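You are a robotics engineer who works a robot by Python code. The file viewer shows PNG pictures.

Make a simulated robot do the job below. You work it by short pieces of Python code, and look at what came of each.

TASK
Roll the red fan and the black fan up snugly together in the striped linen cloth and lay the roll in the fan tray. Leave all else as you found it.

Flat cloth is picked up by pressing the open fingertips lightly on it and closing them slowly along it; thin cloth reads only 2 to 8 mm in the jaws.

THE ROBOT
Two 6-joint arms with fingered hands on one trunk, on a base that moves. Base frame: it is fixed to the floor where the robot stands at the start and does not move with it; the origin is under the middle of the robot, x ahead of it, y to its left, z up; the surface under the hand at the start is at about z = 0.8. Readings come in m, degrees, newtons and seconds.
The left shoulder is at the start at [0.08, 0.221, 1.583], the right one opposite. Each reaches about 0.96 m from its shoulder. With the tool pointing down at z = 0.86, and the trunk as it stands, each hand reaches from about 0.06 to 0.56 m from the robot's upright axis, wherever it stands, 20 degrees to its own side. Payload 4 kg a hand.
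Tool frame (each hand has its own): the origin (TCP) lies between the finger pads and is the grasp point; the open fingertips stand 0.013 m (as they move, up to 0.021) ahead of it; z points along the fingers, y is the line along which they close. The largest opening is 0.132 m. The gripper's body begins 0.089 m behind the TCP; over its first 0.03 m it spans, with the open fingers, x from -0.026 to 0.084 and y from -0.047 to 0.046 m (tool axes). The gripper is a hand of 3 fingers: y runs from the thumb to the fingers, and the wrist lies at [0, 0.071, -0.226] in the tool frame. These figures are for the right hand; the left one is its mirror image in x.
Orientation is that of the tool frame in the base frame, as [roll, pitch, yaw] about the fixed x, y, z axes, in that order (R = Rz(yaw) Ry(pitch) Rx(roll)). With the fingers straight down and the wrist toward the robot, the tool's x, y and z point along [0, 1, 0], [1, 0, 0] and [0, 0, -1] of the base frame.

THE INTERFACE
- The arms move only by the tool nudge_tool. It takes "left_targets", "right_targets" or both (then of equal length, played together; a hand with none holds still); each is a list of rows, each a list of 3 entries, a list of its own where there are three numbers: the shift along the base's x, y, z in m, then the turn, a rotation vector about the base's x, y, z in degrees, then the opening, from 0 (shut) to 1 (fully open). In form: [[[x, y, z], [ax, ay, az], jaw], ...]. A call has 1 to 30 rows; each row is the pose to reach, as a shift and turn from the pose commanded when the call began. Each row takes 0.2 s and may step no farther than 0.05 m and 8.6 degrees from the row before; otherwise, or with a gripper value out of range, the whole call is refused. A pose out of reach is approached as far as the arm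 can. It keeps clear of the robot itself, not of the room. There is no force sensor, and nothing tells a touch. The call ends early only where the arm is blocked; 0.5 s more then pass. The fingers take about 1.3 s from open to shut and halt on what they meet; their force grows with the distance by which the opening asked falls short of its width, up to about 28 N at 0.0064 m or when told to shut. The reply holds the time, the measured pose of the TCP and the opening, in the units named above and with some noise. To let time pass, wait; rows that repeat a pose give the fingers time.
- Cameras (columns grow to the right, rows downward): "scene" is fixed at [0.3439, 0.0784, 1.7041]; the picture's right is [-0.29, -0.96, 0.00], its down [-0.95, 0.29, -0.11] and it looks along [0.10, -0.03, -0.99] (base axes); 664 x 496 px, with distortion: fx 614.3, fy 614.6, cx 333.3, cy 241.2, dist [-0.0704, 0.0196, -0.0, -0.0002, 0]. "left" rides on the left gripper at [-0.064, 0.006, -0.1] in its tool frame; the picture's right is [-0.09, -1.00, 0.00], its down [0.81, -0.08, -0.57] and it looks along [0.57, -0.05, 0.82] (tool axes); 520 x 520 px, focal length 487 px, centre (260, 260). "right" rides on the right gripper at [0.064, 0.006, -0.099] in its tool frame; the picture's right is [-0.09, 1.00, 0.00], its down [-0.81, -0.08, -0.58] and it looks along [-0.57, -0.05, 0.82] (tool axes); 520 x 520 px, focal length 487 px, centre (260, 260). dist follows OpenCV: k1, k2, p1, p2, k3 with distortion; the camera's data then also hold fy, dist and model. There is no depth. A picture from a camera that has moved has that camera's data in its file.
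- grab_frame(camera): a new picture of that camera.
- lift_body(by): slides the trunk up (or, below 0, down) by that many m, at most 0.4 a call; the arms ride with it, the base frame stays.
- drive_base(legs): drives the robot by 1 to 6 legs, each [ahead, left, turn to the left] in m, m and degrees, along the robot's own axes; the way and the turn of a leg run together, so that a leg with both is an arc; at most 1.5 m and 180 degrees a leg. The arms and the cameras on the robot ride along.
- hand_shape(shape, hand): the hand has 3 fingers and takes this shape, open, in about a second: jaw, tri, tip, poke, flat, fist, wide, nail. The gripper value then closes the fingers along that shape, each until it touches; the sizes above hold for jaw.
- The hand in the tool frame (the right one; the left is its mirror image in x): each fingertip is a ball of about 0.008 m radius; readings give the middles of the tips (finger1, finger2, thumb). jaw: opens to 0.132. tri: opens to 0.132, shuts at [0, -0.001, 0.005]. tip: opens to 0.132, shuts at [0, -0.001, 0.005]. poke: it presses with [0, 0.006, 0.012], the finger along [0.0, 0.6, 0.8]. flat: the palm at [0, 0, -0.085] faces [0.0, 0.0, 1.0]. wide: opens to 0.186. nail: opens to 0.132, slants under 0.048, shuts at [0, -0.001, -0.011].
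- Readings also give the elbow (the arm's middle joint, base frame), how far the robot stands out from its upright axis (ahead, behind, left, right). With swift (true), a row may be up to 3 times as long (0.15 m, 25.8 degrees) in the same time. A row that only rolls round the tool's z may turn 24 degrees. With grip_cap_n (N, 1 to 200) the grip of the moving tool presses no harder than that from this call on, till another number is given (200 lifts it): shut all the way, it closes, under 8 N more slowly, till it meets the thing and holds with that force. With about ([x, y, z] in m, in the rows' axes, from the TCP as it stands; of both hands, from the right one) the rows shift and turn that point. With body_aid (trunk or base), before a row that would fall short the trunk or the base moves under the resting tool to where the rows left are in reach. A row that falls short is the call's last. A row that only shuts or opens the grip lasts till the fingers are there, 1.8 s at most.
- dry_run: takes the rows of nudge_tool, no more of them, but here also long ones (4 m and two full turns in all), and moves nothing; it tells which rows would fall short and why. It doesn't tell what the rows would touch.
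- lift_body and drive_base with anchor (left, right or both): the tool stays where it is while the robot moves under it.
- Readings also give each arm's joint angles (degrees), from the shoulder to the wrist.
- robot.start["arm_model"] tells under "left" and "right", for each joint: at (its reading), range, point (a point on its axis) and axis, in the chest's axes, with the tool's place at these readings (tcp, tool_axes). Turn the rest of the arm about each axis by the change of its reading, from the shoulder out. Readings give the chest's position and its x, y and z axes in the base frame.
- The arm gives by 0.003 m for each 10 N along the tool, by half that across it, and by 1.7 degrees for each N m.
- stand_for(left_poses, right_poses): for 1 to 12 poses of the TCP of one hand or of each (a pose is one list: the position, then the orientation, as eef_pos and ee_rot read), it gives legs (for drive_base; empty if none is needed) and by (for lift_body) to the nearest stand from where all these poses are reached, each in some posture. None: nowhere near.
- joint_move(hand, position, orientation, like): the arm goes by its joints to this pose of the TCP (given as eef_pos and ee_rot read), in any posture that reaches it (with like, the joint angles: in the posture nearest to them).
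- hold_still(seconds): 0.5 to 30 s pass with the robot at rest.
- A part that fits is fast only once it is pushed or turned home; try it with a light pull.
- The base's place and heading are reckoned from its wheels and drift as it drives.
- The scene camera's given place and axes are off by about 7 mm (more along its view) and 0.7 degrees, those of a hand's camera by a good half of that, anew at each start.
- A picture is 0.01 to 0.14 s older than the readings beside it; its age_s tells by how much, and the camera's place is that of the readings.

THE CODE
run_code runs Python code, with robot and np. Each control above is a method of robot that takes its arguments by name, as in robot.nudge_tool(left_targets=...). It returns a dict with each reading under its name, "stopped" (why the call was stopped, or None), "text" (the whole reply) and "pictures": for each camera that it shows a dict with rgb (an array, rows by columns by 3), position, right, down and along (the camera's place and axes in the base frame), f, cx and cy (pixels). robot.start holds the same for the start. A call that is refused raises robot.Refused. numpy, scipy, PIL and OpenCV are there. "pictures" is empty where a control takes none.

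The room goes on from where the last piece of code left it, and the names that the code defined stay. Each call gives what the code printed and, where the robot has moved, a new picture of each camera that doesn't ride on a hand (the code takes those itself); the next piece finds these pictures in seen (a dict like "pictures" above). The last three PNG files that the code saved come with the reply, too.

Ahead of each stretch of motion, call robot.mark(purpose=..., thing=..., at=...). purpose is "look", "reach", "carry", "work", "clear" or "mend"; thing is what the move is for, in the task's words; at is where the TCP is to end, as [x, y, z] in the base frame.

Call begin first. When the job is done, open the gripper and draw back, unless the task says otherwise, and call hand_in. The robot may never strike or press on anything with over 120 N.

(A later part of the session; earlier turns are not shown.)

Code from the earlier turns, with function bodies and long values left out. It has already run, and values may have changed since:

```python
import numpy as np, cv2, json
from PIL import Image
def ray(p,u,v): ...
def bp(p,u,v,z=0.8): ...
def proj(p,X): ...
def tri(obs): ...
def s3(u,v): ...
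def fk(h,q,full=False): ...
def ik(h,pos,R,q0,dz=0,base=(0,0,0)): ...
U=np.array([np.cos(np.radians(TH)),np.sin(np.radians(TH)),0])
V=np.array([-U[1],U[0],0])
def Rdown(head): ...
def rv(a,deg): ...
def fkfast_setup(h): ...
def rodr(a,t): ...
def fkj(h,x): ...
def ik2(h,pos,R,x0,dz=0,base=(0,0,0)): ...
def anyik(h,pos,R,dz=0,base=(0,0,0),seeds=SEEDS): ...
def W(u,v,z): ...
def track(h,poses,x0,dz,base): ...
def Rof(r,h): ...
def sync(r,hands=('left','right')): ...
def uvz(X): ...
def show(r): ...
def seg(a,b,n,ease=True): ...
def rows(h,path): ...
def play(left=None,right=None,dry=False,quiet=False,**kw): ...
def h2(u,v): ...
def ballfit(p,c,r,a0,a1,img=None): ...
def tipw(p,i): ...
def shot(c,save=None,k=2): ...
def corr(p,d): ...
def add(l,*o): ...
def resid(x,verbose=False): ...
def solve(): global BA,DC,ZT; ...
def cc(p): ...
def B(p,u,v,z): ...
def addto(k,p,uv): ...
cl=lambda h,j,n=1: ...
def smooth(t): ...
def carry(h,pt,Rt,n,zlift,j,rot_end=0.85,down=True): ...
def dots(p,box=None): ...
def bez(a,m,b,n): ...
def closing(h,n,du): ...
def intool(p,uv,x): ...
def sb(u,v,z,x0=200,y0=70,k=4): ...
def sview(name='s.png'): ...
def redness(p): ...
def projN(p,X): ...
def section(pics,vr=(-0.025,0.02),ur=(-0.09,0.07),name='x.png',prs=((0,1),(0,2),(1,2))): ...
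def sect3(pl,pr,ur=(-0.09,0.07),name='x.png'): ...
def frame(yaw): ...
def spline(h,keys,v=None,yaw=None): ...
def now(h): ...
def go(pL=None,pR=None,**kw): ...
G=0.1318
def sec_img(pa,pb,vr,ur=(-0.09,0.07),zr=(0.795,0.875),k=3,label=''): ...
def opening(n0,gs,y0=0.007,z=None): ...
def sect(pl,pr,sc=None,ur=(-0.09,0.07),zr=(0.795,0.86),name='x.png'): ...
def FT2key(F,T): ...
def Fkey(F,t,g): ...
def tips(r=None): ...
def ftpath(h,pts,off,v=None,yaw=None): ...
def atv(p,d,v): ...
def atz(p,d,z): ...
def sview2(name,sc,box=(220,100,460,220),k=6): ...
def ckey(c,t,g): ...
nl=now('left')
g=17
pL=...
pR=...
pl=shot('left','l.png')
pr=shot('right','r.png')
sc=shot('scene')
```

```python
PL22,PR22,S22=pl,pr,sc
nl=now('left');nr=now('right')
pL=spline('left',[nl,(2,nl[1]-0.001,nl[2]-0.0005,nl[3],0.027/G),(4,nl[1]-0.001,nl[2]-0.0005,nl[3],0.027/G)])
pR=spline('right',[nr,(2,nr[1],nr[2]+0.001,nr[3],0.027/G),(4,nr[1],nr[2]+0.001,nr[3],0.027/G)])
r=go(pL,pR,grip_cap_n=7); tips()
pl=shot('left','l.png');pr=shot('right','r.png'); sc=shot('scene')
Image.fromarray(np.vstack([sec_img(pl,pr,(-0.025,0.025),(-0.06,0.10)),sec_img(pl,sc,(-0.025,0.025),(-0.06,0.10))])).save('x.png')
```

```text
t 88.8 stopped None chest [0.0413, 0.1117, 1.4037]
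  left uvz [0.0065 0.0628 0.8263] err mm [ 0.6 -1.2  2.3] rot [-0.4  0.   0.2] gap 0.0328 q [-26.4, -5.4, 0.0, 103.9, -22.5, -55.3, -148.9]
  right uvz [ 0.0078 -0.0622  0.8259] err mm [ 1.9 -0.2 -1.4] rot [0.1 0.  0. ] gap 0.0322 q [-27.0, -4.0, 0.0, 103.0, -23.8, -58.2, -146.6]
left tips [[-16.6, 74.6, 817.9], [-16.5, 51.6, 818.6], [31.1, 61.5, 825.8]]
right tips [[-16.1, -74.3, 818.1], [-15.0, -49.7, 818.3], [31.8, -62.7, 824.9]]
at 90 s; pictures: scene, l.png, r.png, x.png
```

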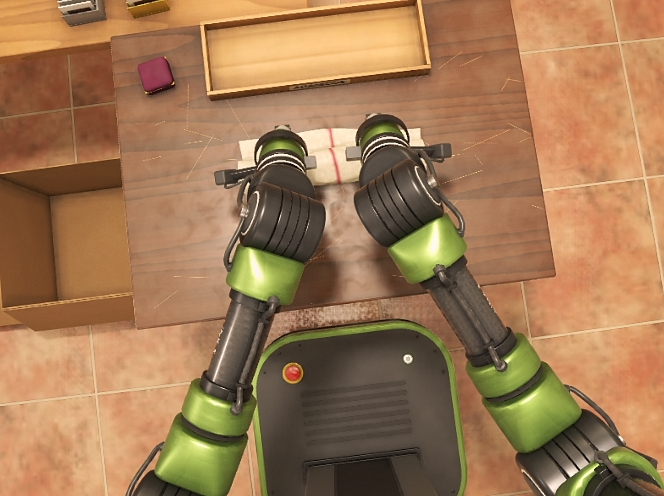

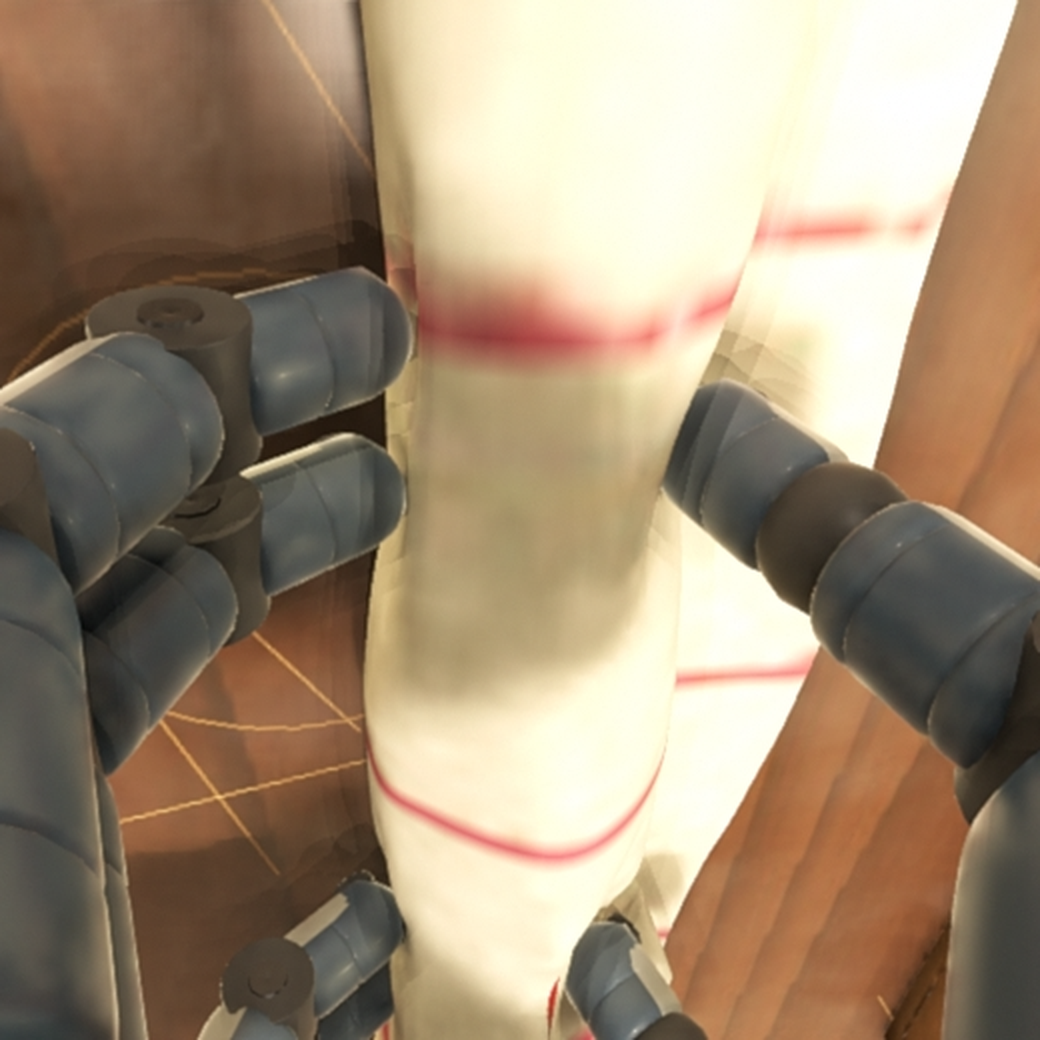

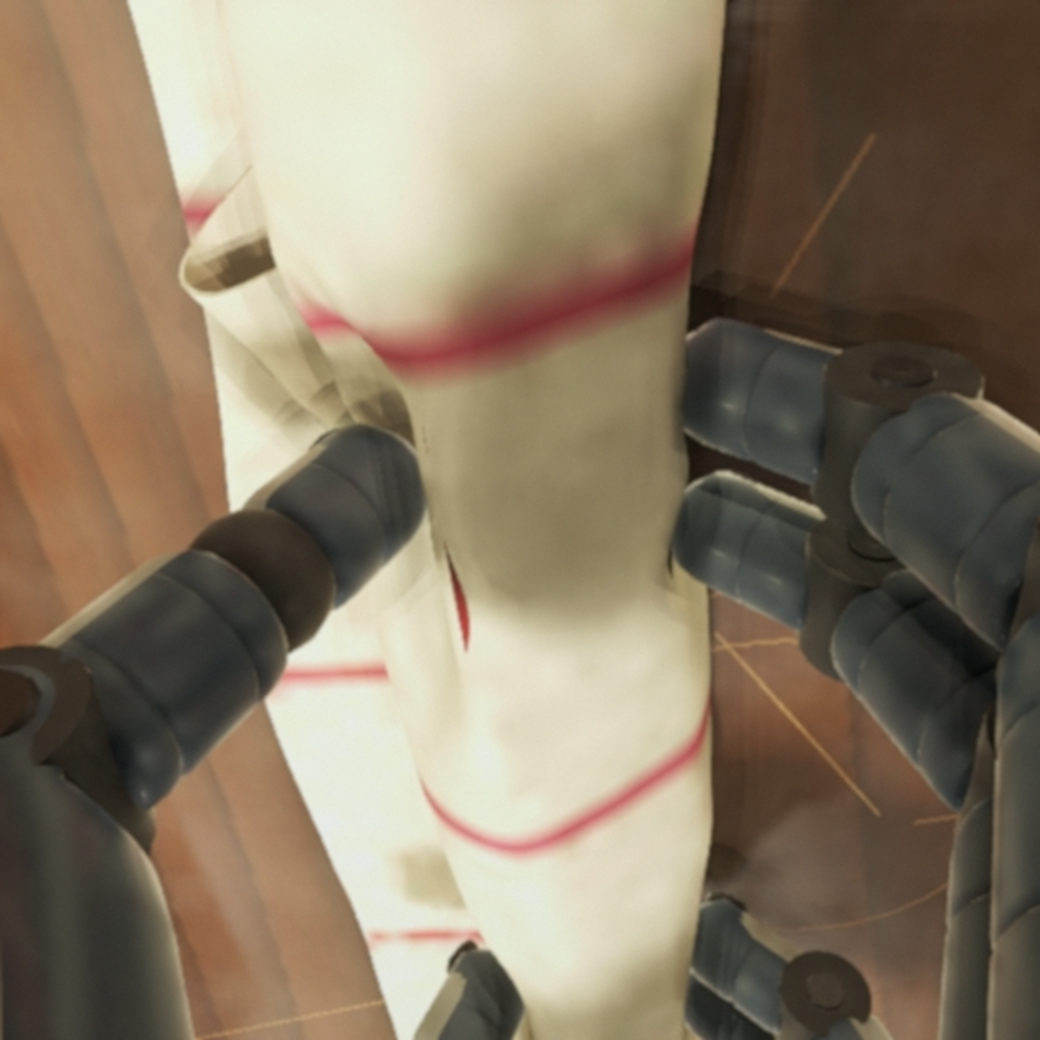

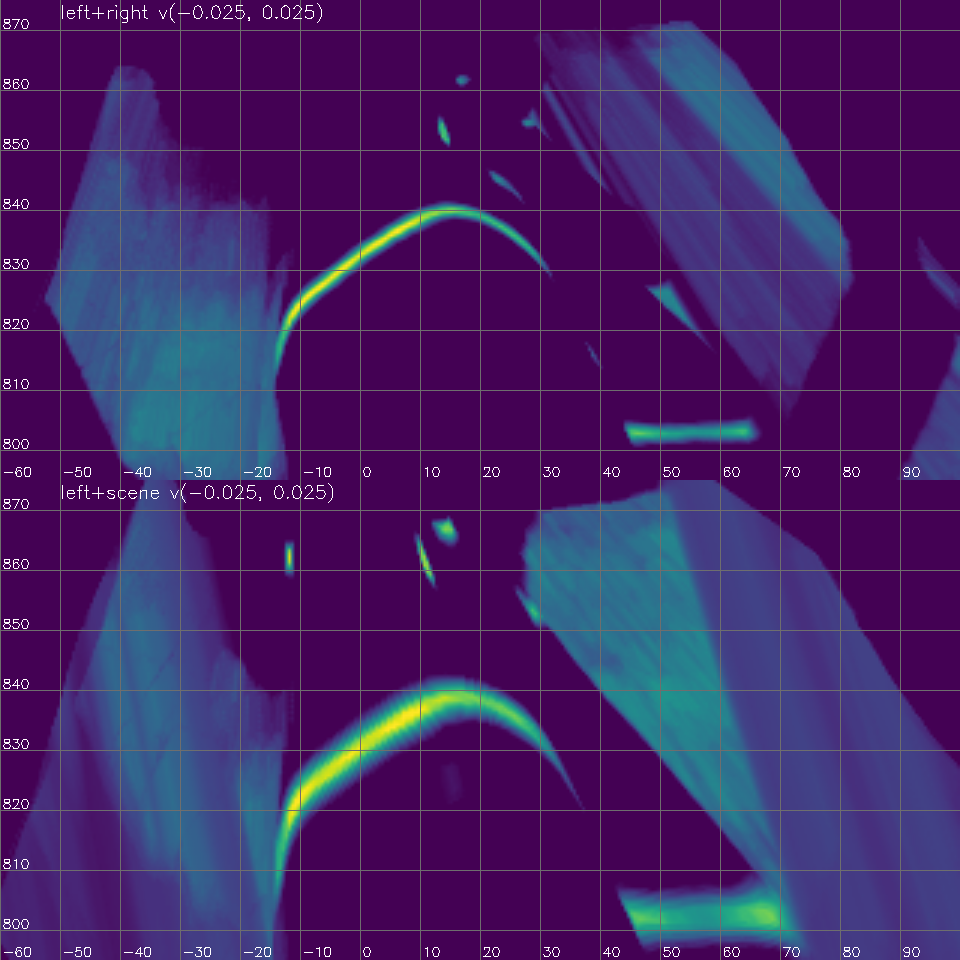

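```python
PL23,PR23,S23=pl,pr,sc
nl=now('left');nr=now('right')
pL=spline('left',[nl,(4,0.007,0.8285,10,nl[4]),(8,0.006,0.8335,33,nl[4]),(11,0.005,0.8360,48,nl[4])])
pR=spline('right',[nr,(4,0.0065,0.8315,10,nr[4]),(8,0.005,0.8360,33,nr[4]),(11,0.004,0.8380,48,nr[4])])
robot.mark(purpose='work',thing='the roll',at=[float(x) for x in pR[-1][0]])
r=go(pL,pR); tips()
pl=shot('left','l.png');pr=shot('right','r.png'); sc=shot('scene')
a=np.vstack([sec_img(pl,pr,(-0.025,0.025),(-0.06,0.10)),sec_img(pl,sc,(-0.025,0.025),(-0.06,0.10))])
b=np.array(Image.fromarray(sc['rgb']).crop((230,90,450,220)).resize((960,567),Image.LANCZOS))
Image.fromarray(np.vstack([a,b])).save('x.png')
```

```text
t 92.8 stopped None chest [0.0441, 0.1107, 1.4042]
  left uvz [0.0058 0.0636 0.8359] err mm [ 0.8 -0.4 -0.1] rot [-0.2  0.1  0.1] gap 0.0211 q [-16.6, 28.5, 0.0, 59.5, 2.3, -95.4, -164.2]
  right uvz [ 0.0042 -0.0625  0.8371] err mm [ 0.2 -0.5 -0.9] rot [0.2 0.3 0.2] gap 0.0317 q [-16.5, 28.3, 0.0, 59.9, 2.6, -95.7, -162.5]
left tips [[-11.4, 75.7, 846.4], [-11.4, 51.7, 847.4], [15.9, 63.5, 819.3]]
right tips [[-16.0, -74.8, 852.0], [-16.4, -49.5, 851.7], [17.2, -62.7, 816.9]]
at 93 s; pictures: scene, l.png, r.png, x.png
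```

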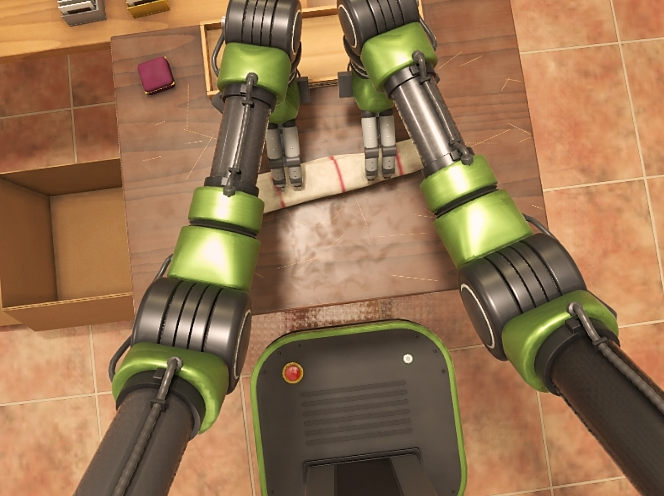

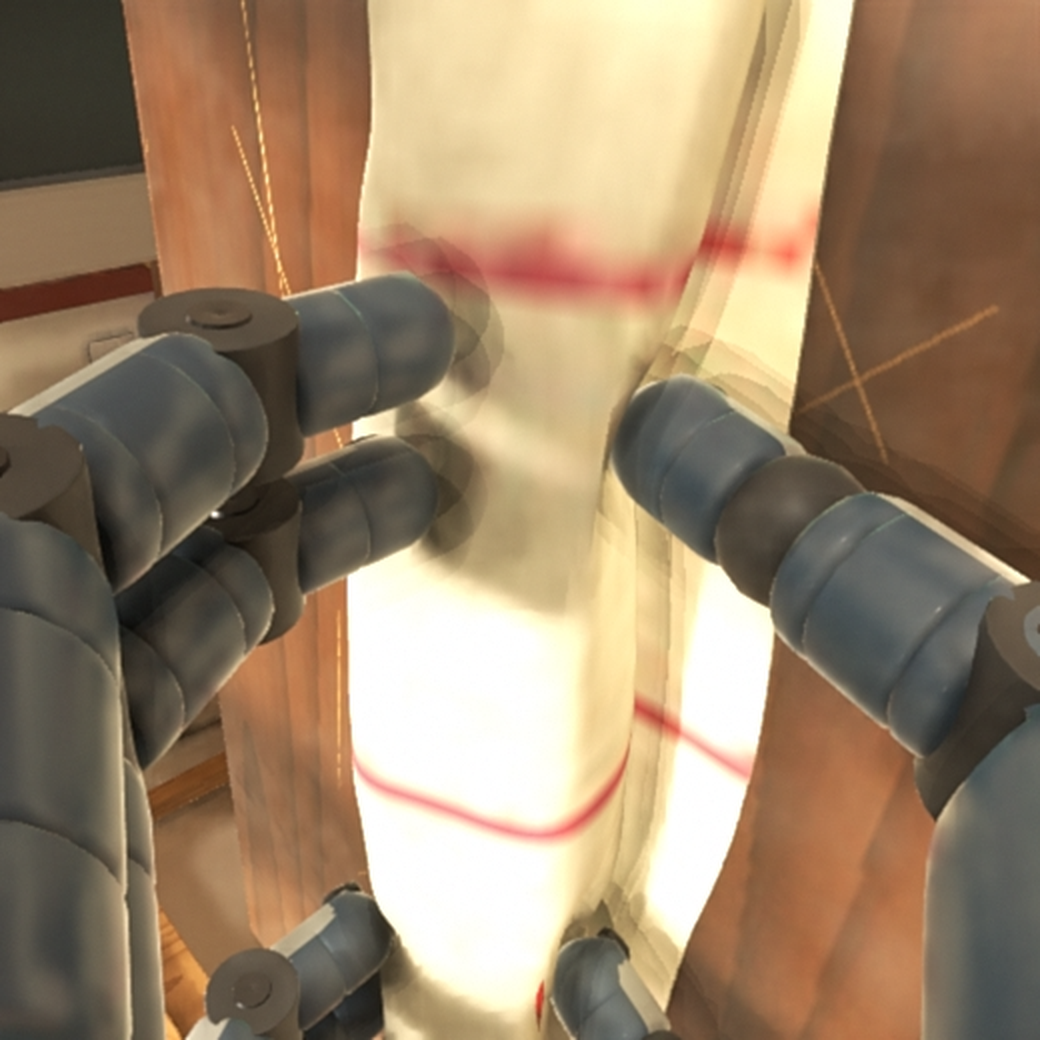

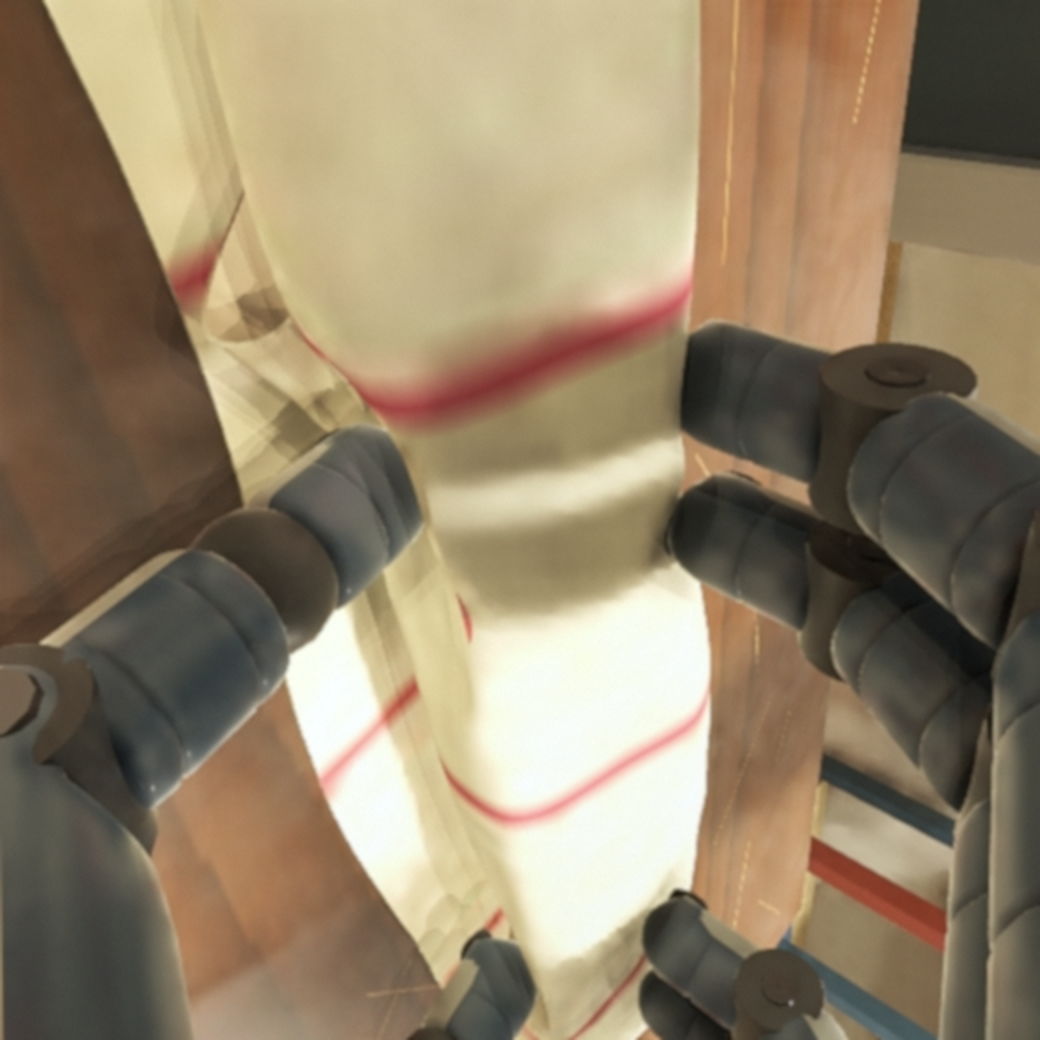

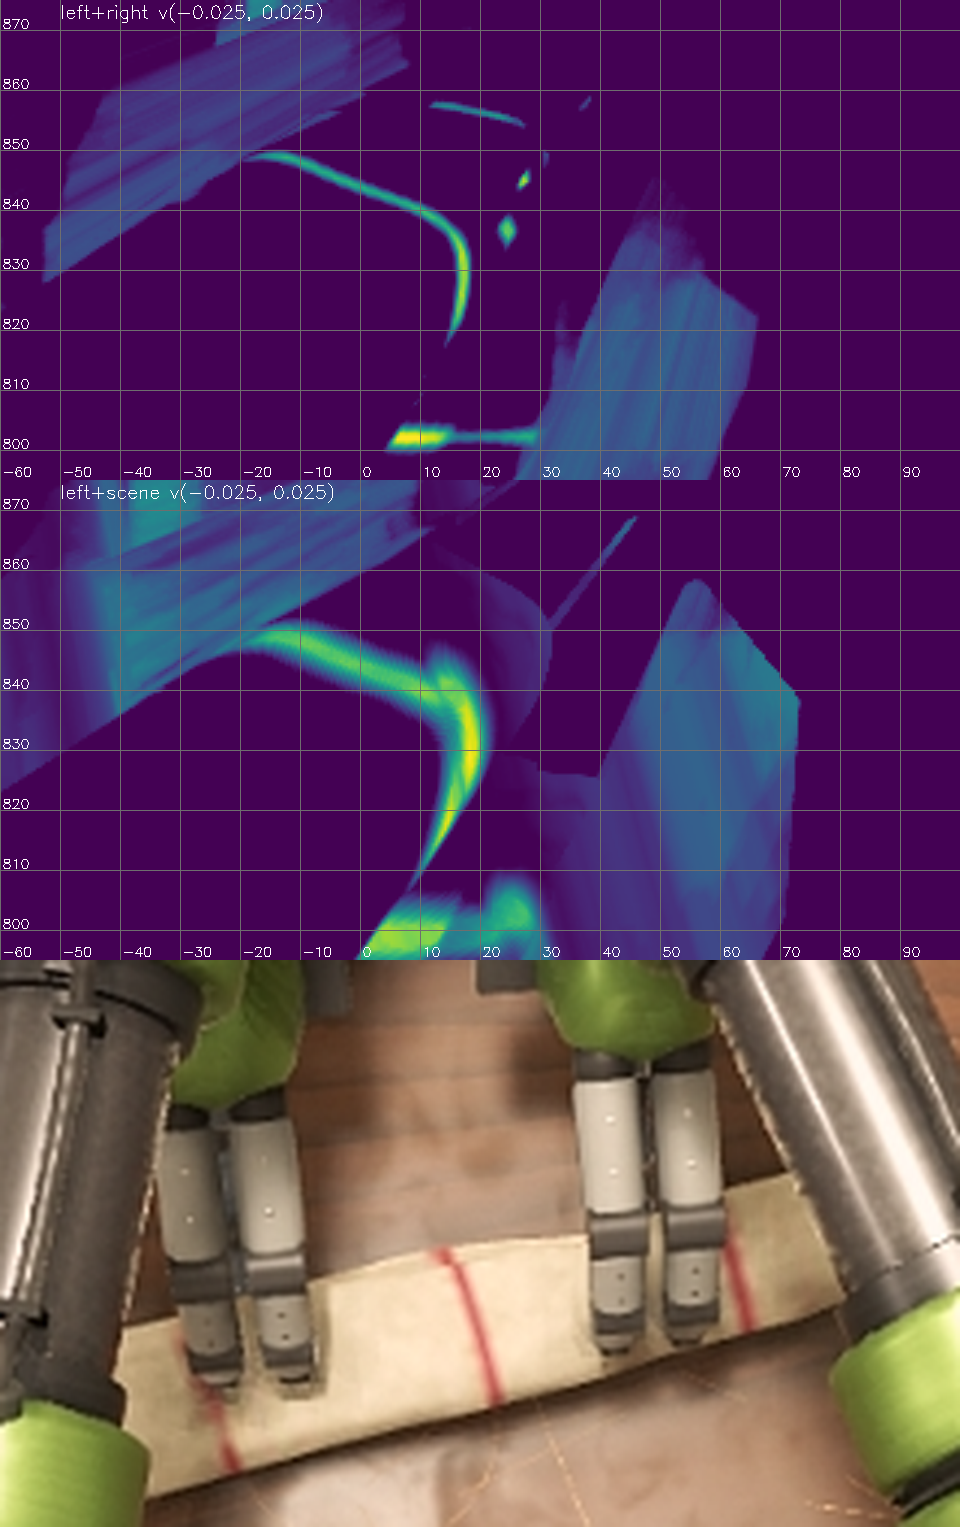

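```python
PL24,PR24,S24=pl,pr,sc
print('near',[np.round(1000*sb(x,y-960,0.825,230,90,4.364)) for x,y in [(150,1500),(240,1470),(330,1448),(500,1402),(750,1335),(835,1305)]])
print('far',[np.round(1000*sb(x,y-960,0.825,230,90,4.364)) for x,y in [(125,1330),(320,1280),(445,1250),(730,1190),(795,1175)]])
pL=ftpath('left',[(3,(-27,860),(24,817)),(7,(-52,853),(25,824)),(11,(-62,832),(18,841)),(14,(-59,816),(12,854))],0.0,yaw=3)
robot.mark(purpose='reach',thing='the roll',at=[float(x) for x in pL[-1][0]])
r=go(pL,None); tips()
pl=shot('left','l.png');pr=shot('right','r.png'); sc=shot('scene')
a=np.vstack([sec_img(pl,sc,(-0.025,0.025),(-0.08,0.08)),sec_img(pl,pr,(0.07,0.115),(-0.08,0.08))])
b=np.array(Image.fromarray(sc['rgb']).crop((230,110,450,240)).resize((960,567),Image.LANCZOS))
Image.fromarray(np.vstack([a,b])).save('x.png')
```

```text
near [array([-50., 103., 825.]), array([-43.,  73., 825.]), array([-39.,  43., 825.]), array([-31., -13., 825.]), array([-18., -97., 825.]), array([ -11., -126.,  825.])]
far [array([  7., 106., 825.]), array([ 17.,  40., 825.]), array([ 22.,  -1., 825.]), array([ 31., -97., 825.]), array([  33., -119.,  825.])]
t 96.3 stopped None chest [0.0416, 0.1122, 1.4031]
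  left uvz [-0.0255  0.063   0.8376] err mm [ 0.6 -1.  -1.3] rot [-0.3  0.3  0.1] gap 0.0645 q [-37.5, -16.9, 0.0, 109.0, -55.5, -46.7, -116.6]
  right uvz [ 0.0045 -0.0623  0.837 ] err mm [ 0.5 -0.3 -1. ] rot [0.2 0.2 0.2] gap 0.0317 q [-16.4, 28.6, 0.0, 59.3, 2.6, -95.4, -162.6]
left tips [[-60.1, 72.9, 815.4], [-57.8, 48.8, 815.7], [13.3, 64.7, 852.7]]
right tips [[-15.7, -74.6, 851.9], [-16.2, -49.2, 851.5], [17.5, -62.5, 816.9]]
at 96 s; pictures: scene, l.png, r.png, x.png
```

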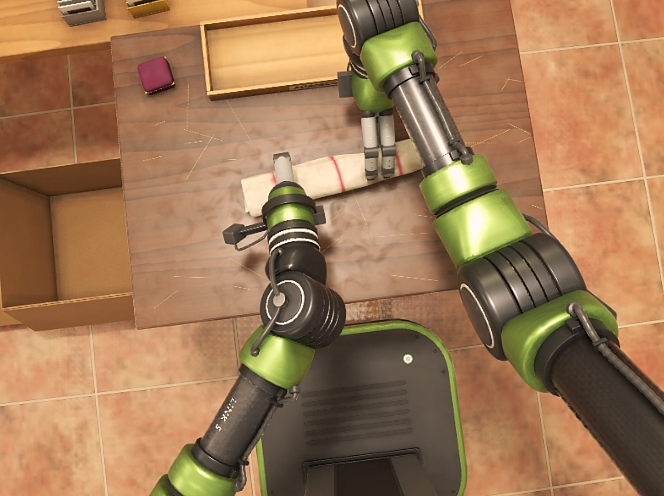

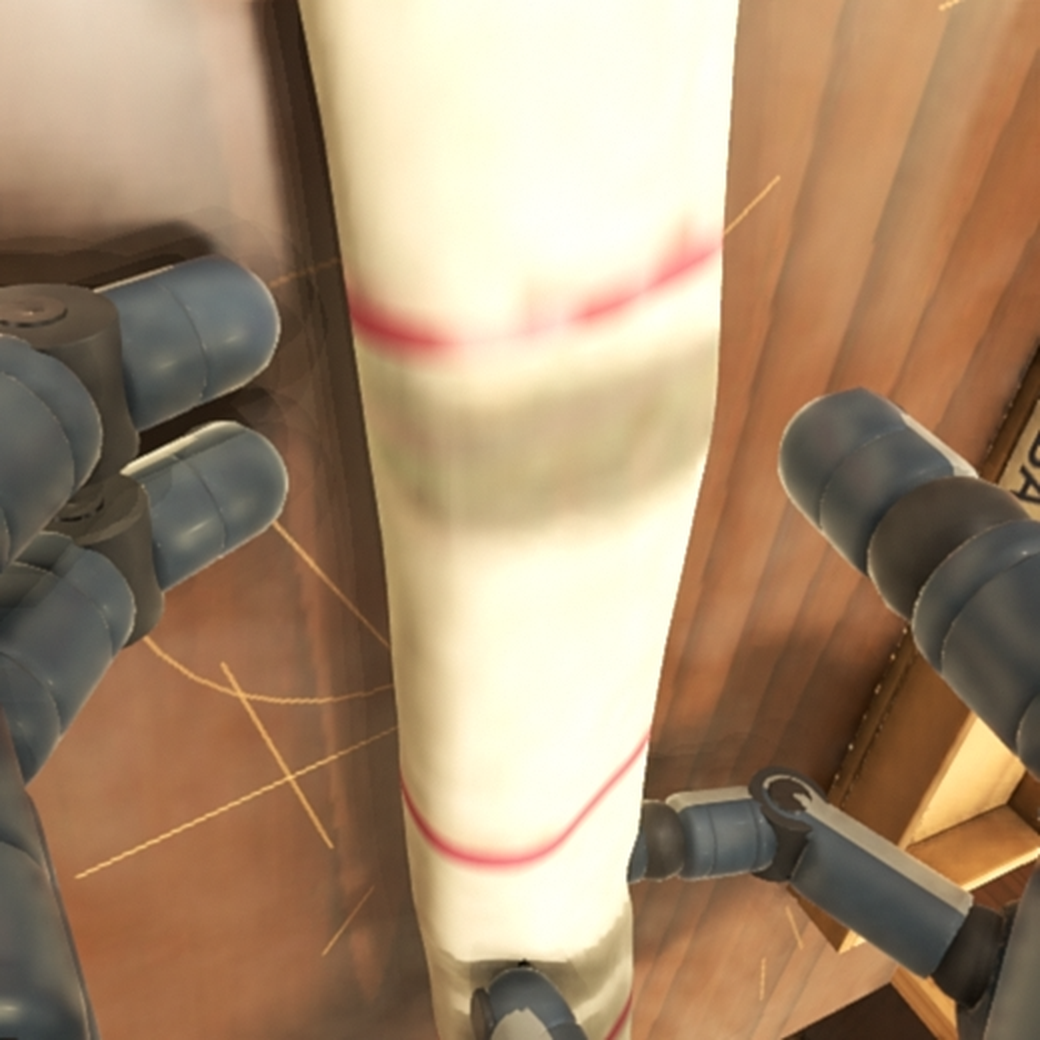

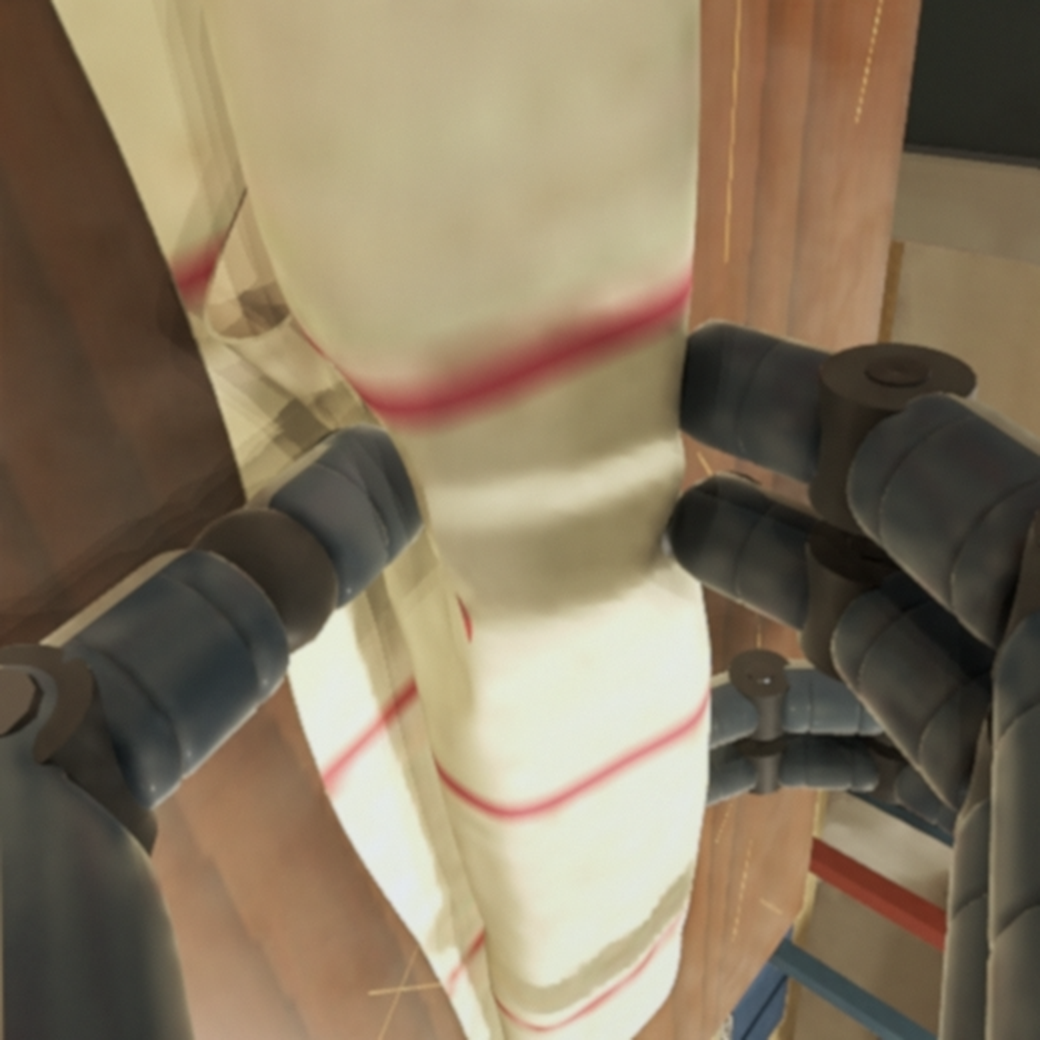

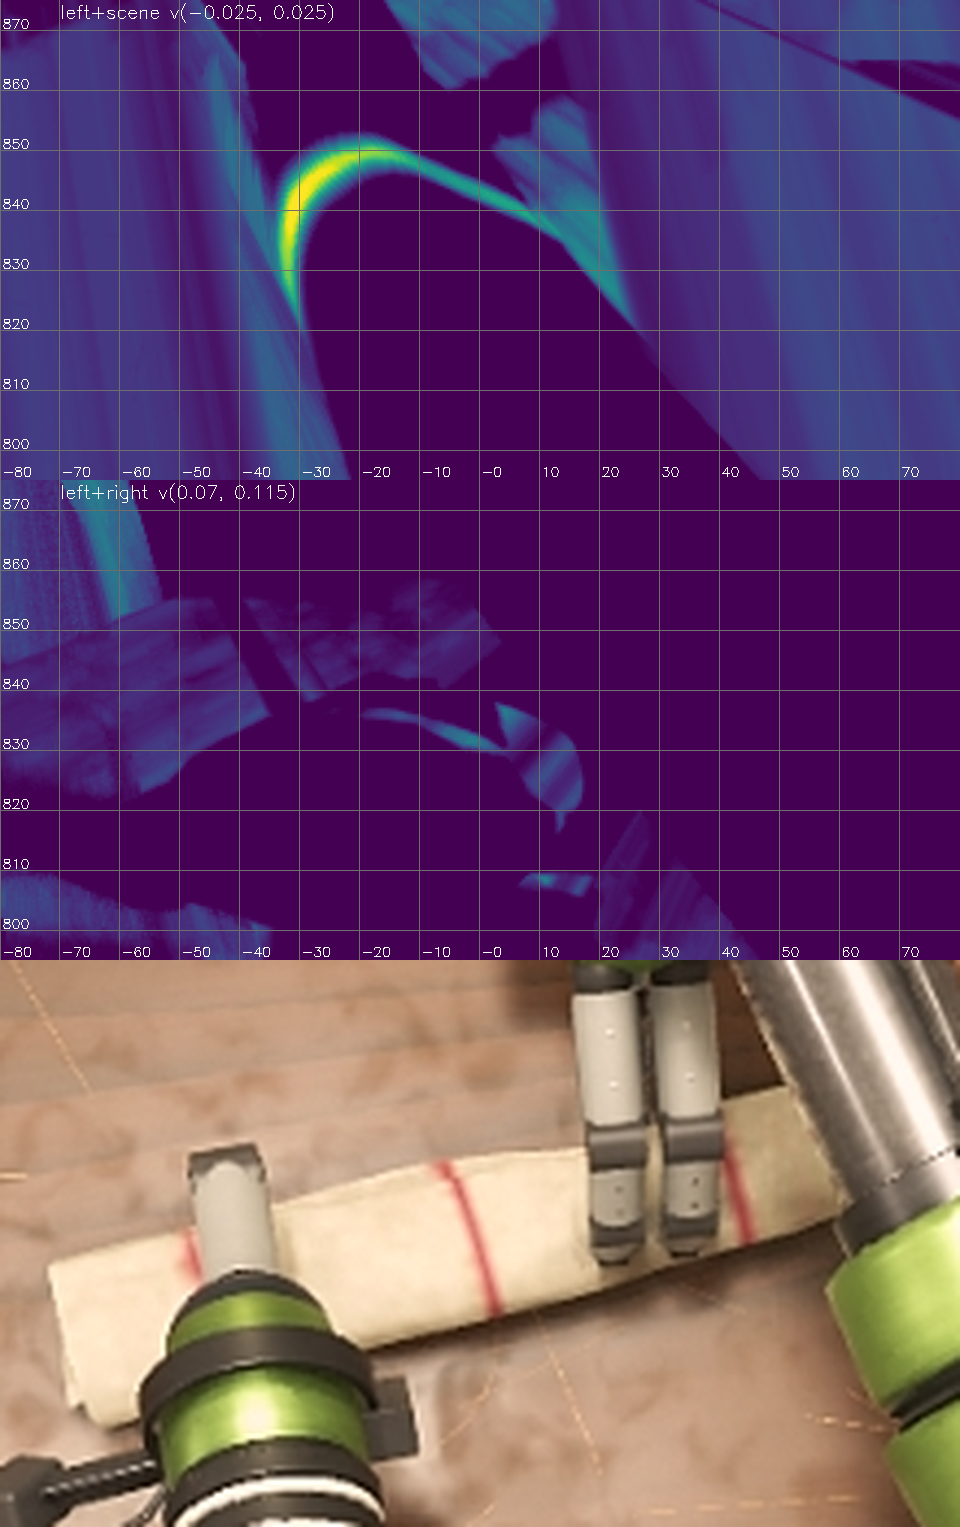

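```python
PL25,PR25,S25=pl,pr,sc
def atplane(p,d,v0,u0,k):
    o,dd=ray(cc(p),*h2(*d)); o2=uvz(o); d2=np.array([dd@U,dd@V,dd[2]])
    t=(v0+k*(o2[0]-u0)-o2[1])/(d2[1]-k*d2[0]); return np.round(1000*(o2+d2*t),1)
print([np.round(1000*sb(x,y-960,z,230,110,4.364),1) for x,y,z in [(187,1240,0.83),(196,1275,0.835),(497,1312,0.832),(480,1245,0.848),(455,1185,0.838)]])
for d in [(352,305),(385,332),(440,347),(520,335),(600,308),(680,270),(718,243)]: print(atplane(PL25,d,0.073,-0.043,0.26),atplane(PL25,d,0.077,-0.043,0.2))
print('mid')
for d in [(402,778),(415,815),(450,850),(500,862),(550,848),(590,805),(648,735)]: print(atplane(PL25,d,-0.012,-0.032,0.24))
a=PL25['rgb'].astype(float); g=np.clip((a[:,:,2]-120)/135,0,1)**1.5*255
Image.fromarray(g.astype(np.uint8)).resize((1040,1040),Image.LANCZOS).save('c.png')
```

```text
[array([  4.8,  85. , 830. ]), array([ -8.2,  82.9, 835. ]), array([-31.1, -12.4, 832. ]), array([-12. ,  -9.1, 848. ]), array([ 10.8,  -3.6, 838. ])]
[-42.   73.3 816.4] [-44.8  76.6 823.9]
[-40.9  73.5 825.3] [-43.7  76.9 832. ]
[-36.8  74.6 832.4] [-39.7  77.7 838.3]
[-28.   76.9 835.4] [-31.   79.4 840.3]
[-17.4  79.7 835.4] [-20.2  81.6 839.3]
[ -4.6  83.  832.9] [ -6.9  84.2 835.7]
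[  3.4  85.1 829.5] [  1.5  85.9 831.7]
mid
[-31.7 -11.9 825.2]
[-32.4 -12.1 833.1]
[-29.9 -11.5 842. ]
[-23.8 -10.  847.9]
[-15.8  -8.1 849.7]
[ -6.4  -5.9 845.9]
[  9.3  -2.1 838.6]
at 96 s; pictures: c.png
```

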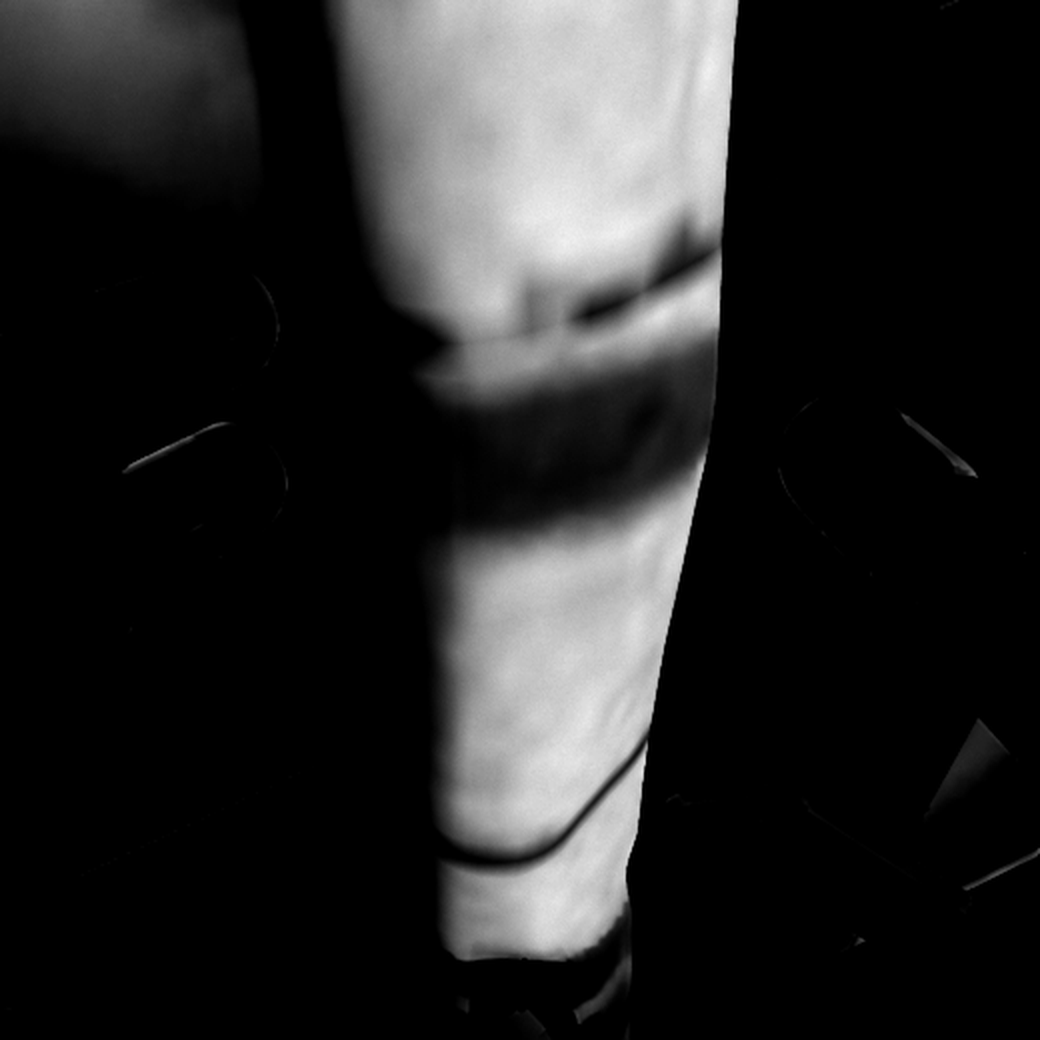

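```python
pL=spline('left',[now('left'),(3,*ckey((-21,830),-30,50)),(8,*ckey((-21,830),-30,16)),(9,*ckey((-21,830),-30,16))],v=0.052,yaw=6)
robot.mark(purpose='reach',thing='the roll',at=[float(x) for x in pL[-1][0]])
r=go(pL,None,grip_cap_n=8); tips()
pl=shot('left','l.png');pr=shot('right','r.png'); sc=shot('scene')
a=np.vstack([sec_img(pl,sc,(-0.025,0.025),(-0.08,0.08)),sec_img(pl,pr,(-0.025,0.025),(-0.08,0.08))])
b=np.array(Image.fromarray(sc['rgb']).crop((230,110,450,240)).resize((960,567),Image.LANCZOS))
Image.fromarray(np.vstack([a,b])).save('x.png')
```

```text
t 98.6 stopped None chest [0.0414, 0.1121, 1.4031]
  left uvz [-0.0247  0.0522  0.8366] err mm [-1.4  0.2  2.6] rot [-0.1 -0.1  0.2] gap 0.0227 q [-41.7, -15.2, 0.0, 105.7, -63.6, -50.9, -107.6]
  right uvz [ 0.0044 -0.0625  0.8369] err mm [ 0.4 -0.5 -1.1] rot [0.3 0.2 0.2] gap 0.0312 q [-16.4, 28.6, 0.0, 59.2, 2.6, -95.4, -162.6]
left tips [[-40.0, 62.9, 823.0], [-36.1, 39.2, 823.5], [-8.2, 53.8, 842.8]]
right tips [[-14.7, -73.8, 851.1], [-15.4, -50.2, 850.9], [17.5, -62.7, 816.8]]
at 100 s; pictures: scene, l.png, r.png, x.png
```

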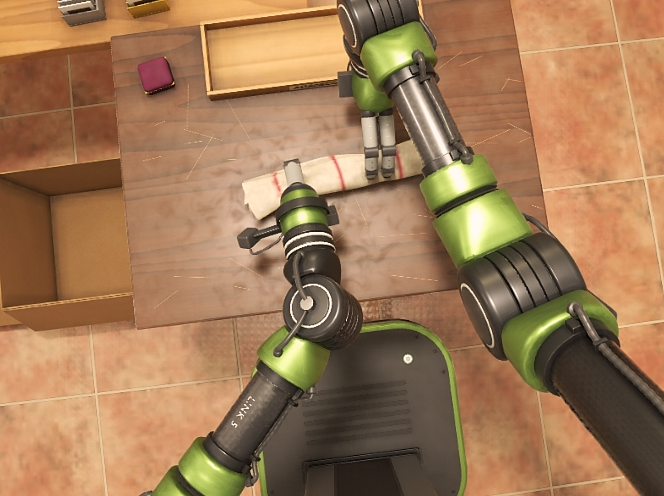

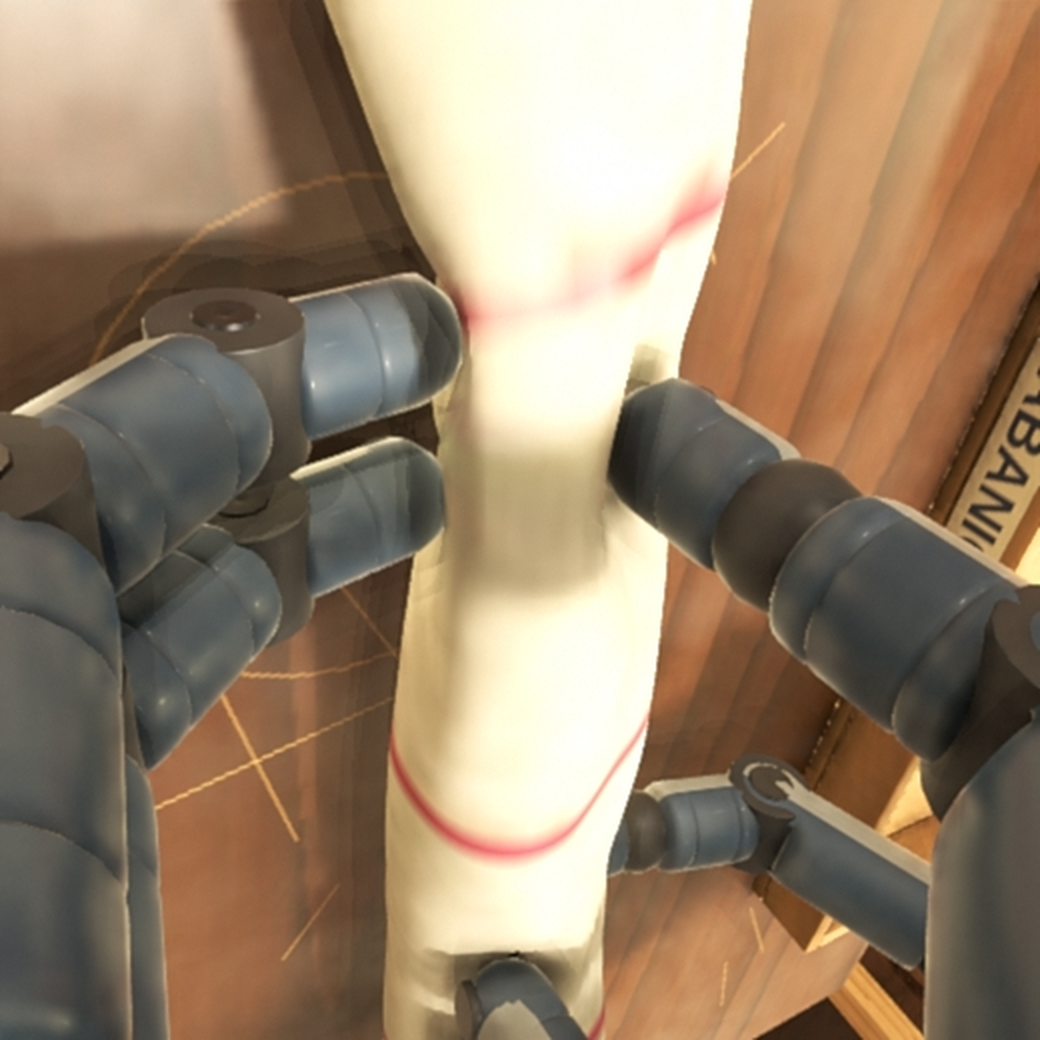

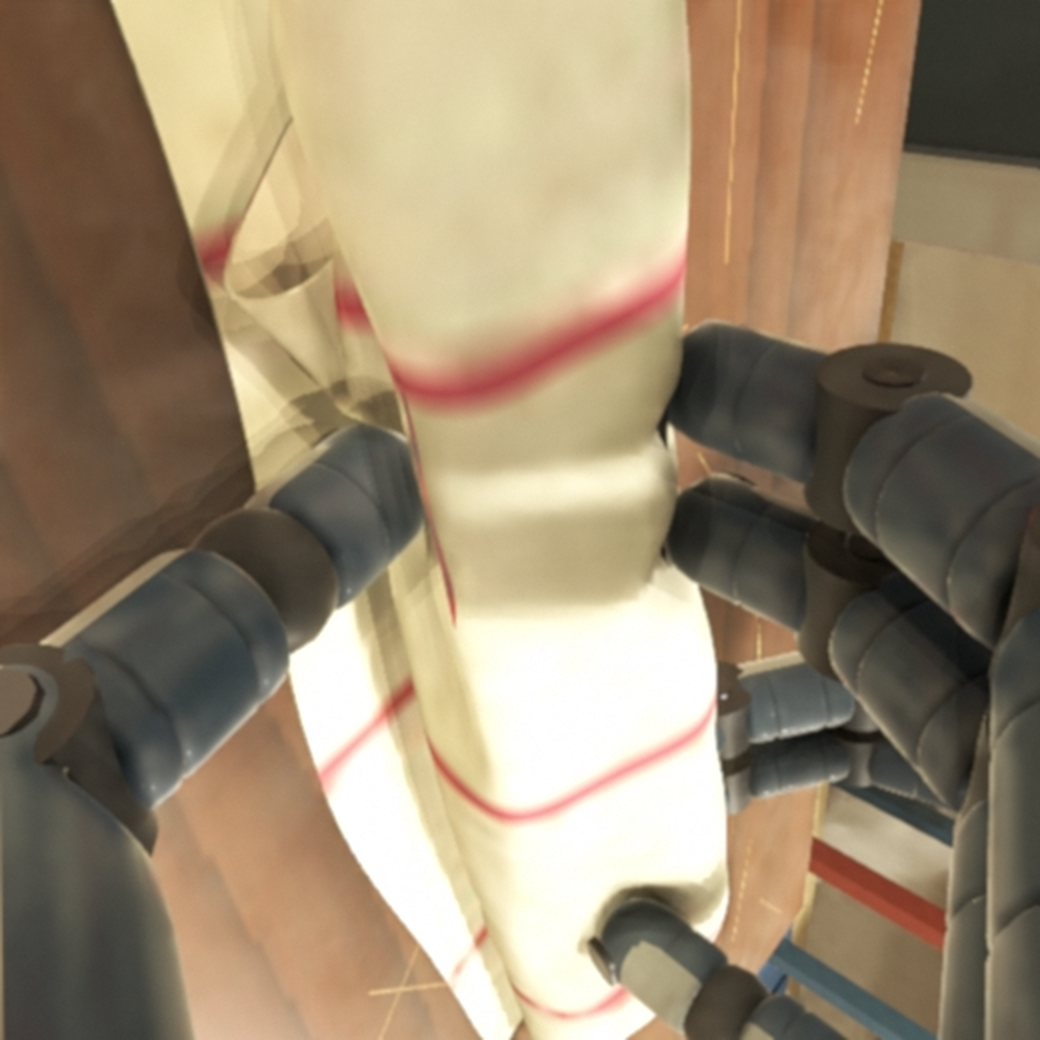

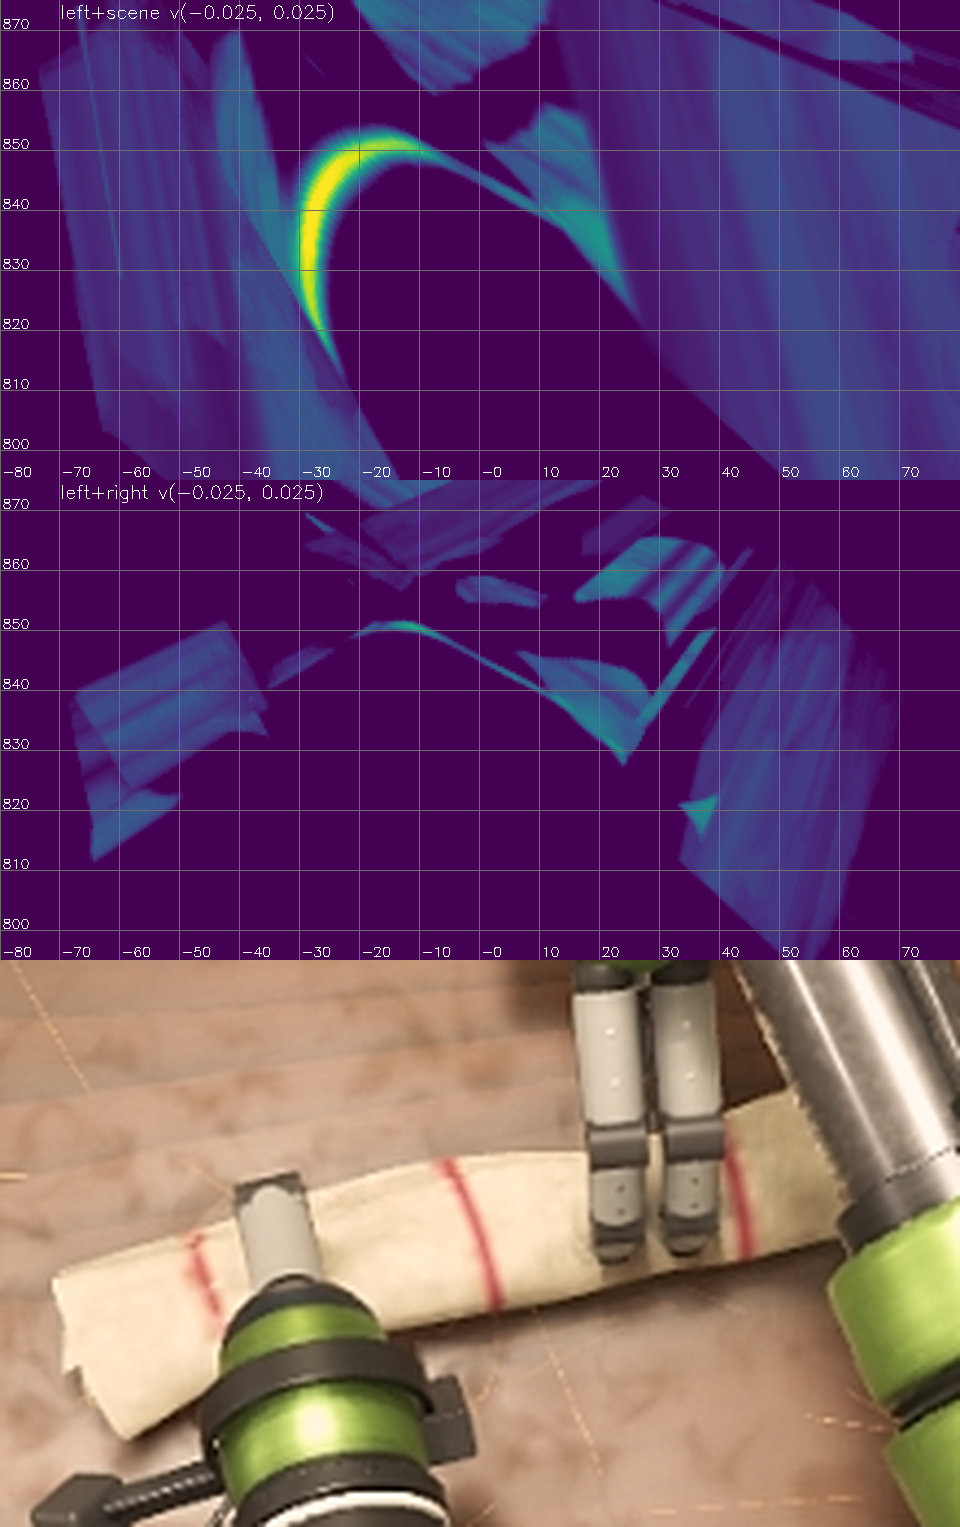

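```python
print(tips())
pl=shot('left','l.png'); pr=shot('right','r.png')
sview()
```

```text
left tips [[-40.0, 62.9, 823.0], [-36.1, 39.2, 823.5], [-8.2, 53.8, 842.8]]
right tips [[-14.7, -73.8, 851.1], [-15.4, -50.2, 850.9], [17.5, -62.7, 816.8]]
None
at 100 s; pictures: l.png, r.png, s.png
```

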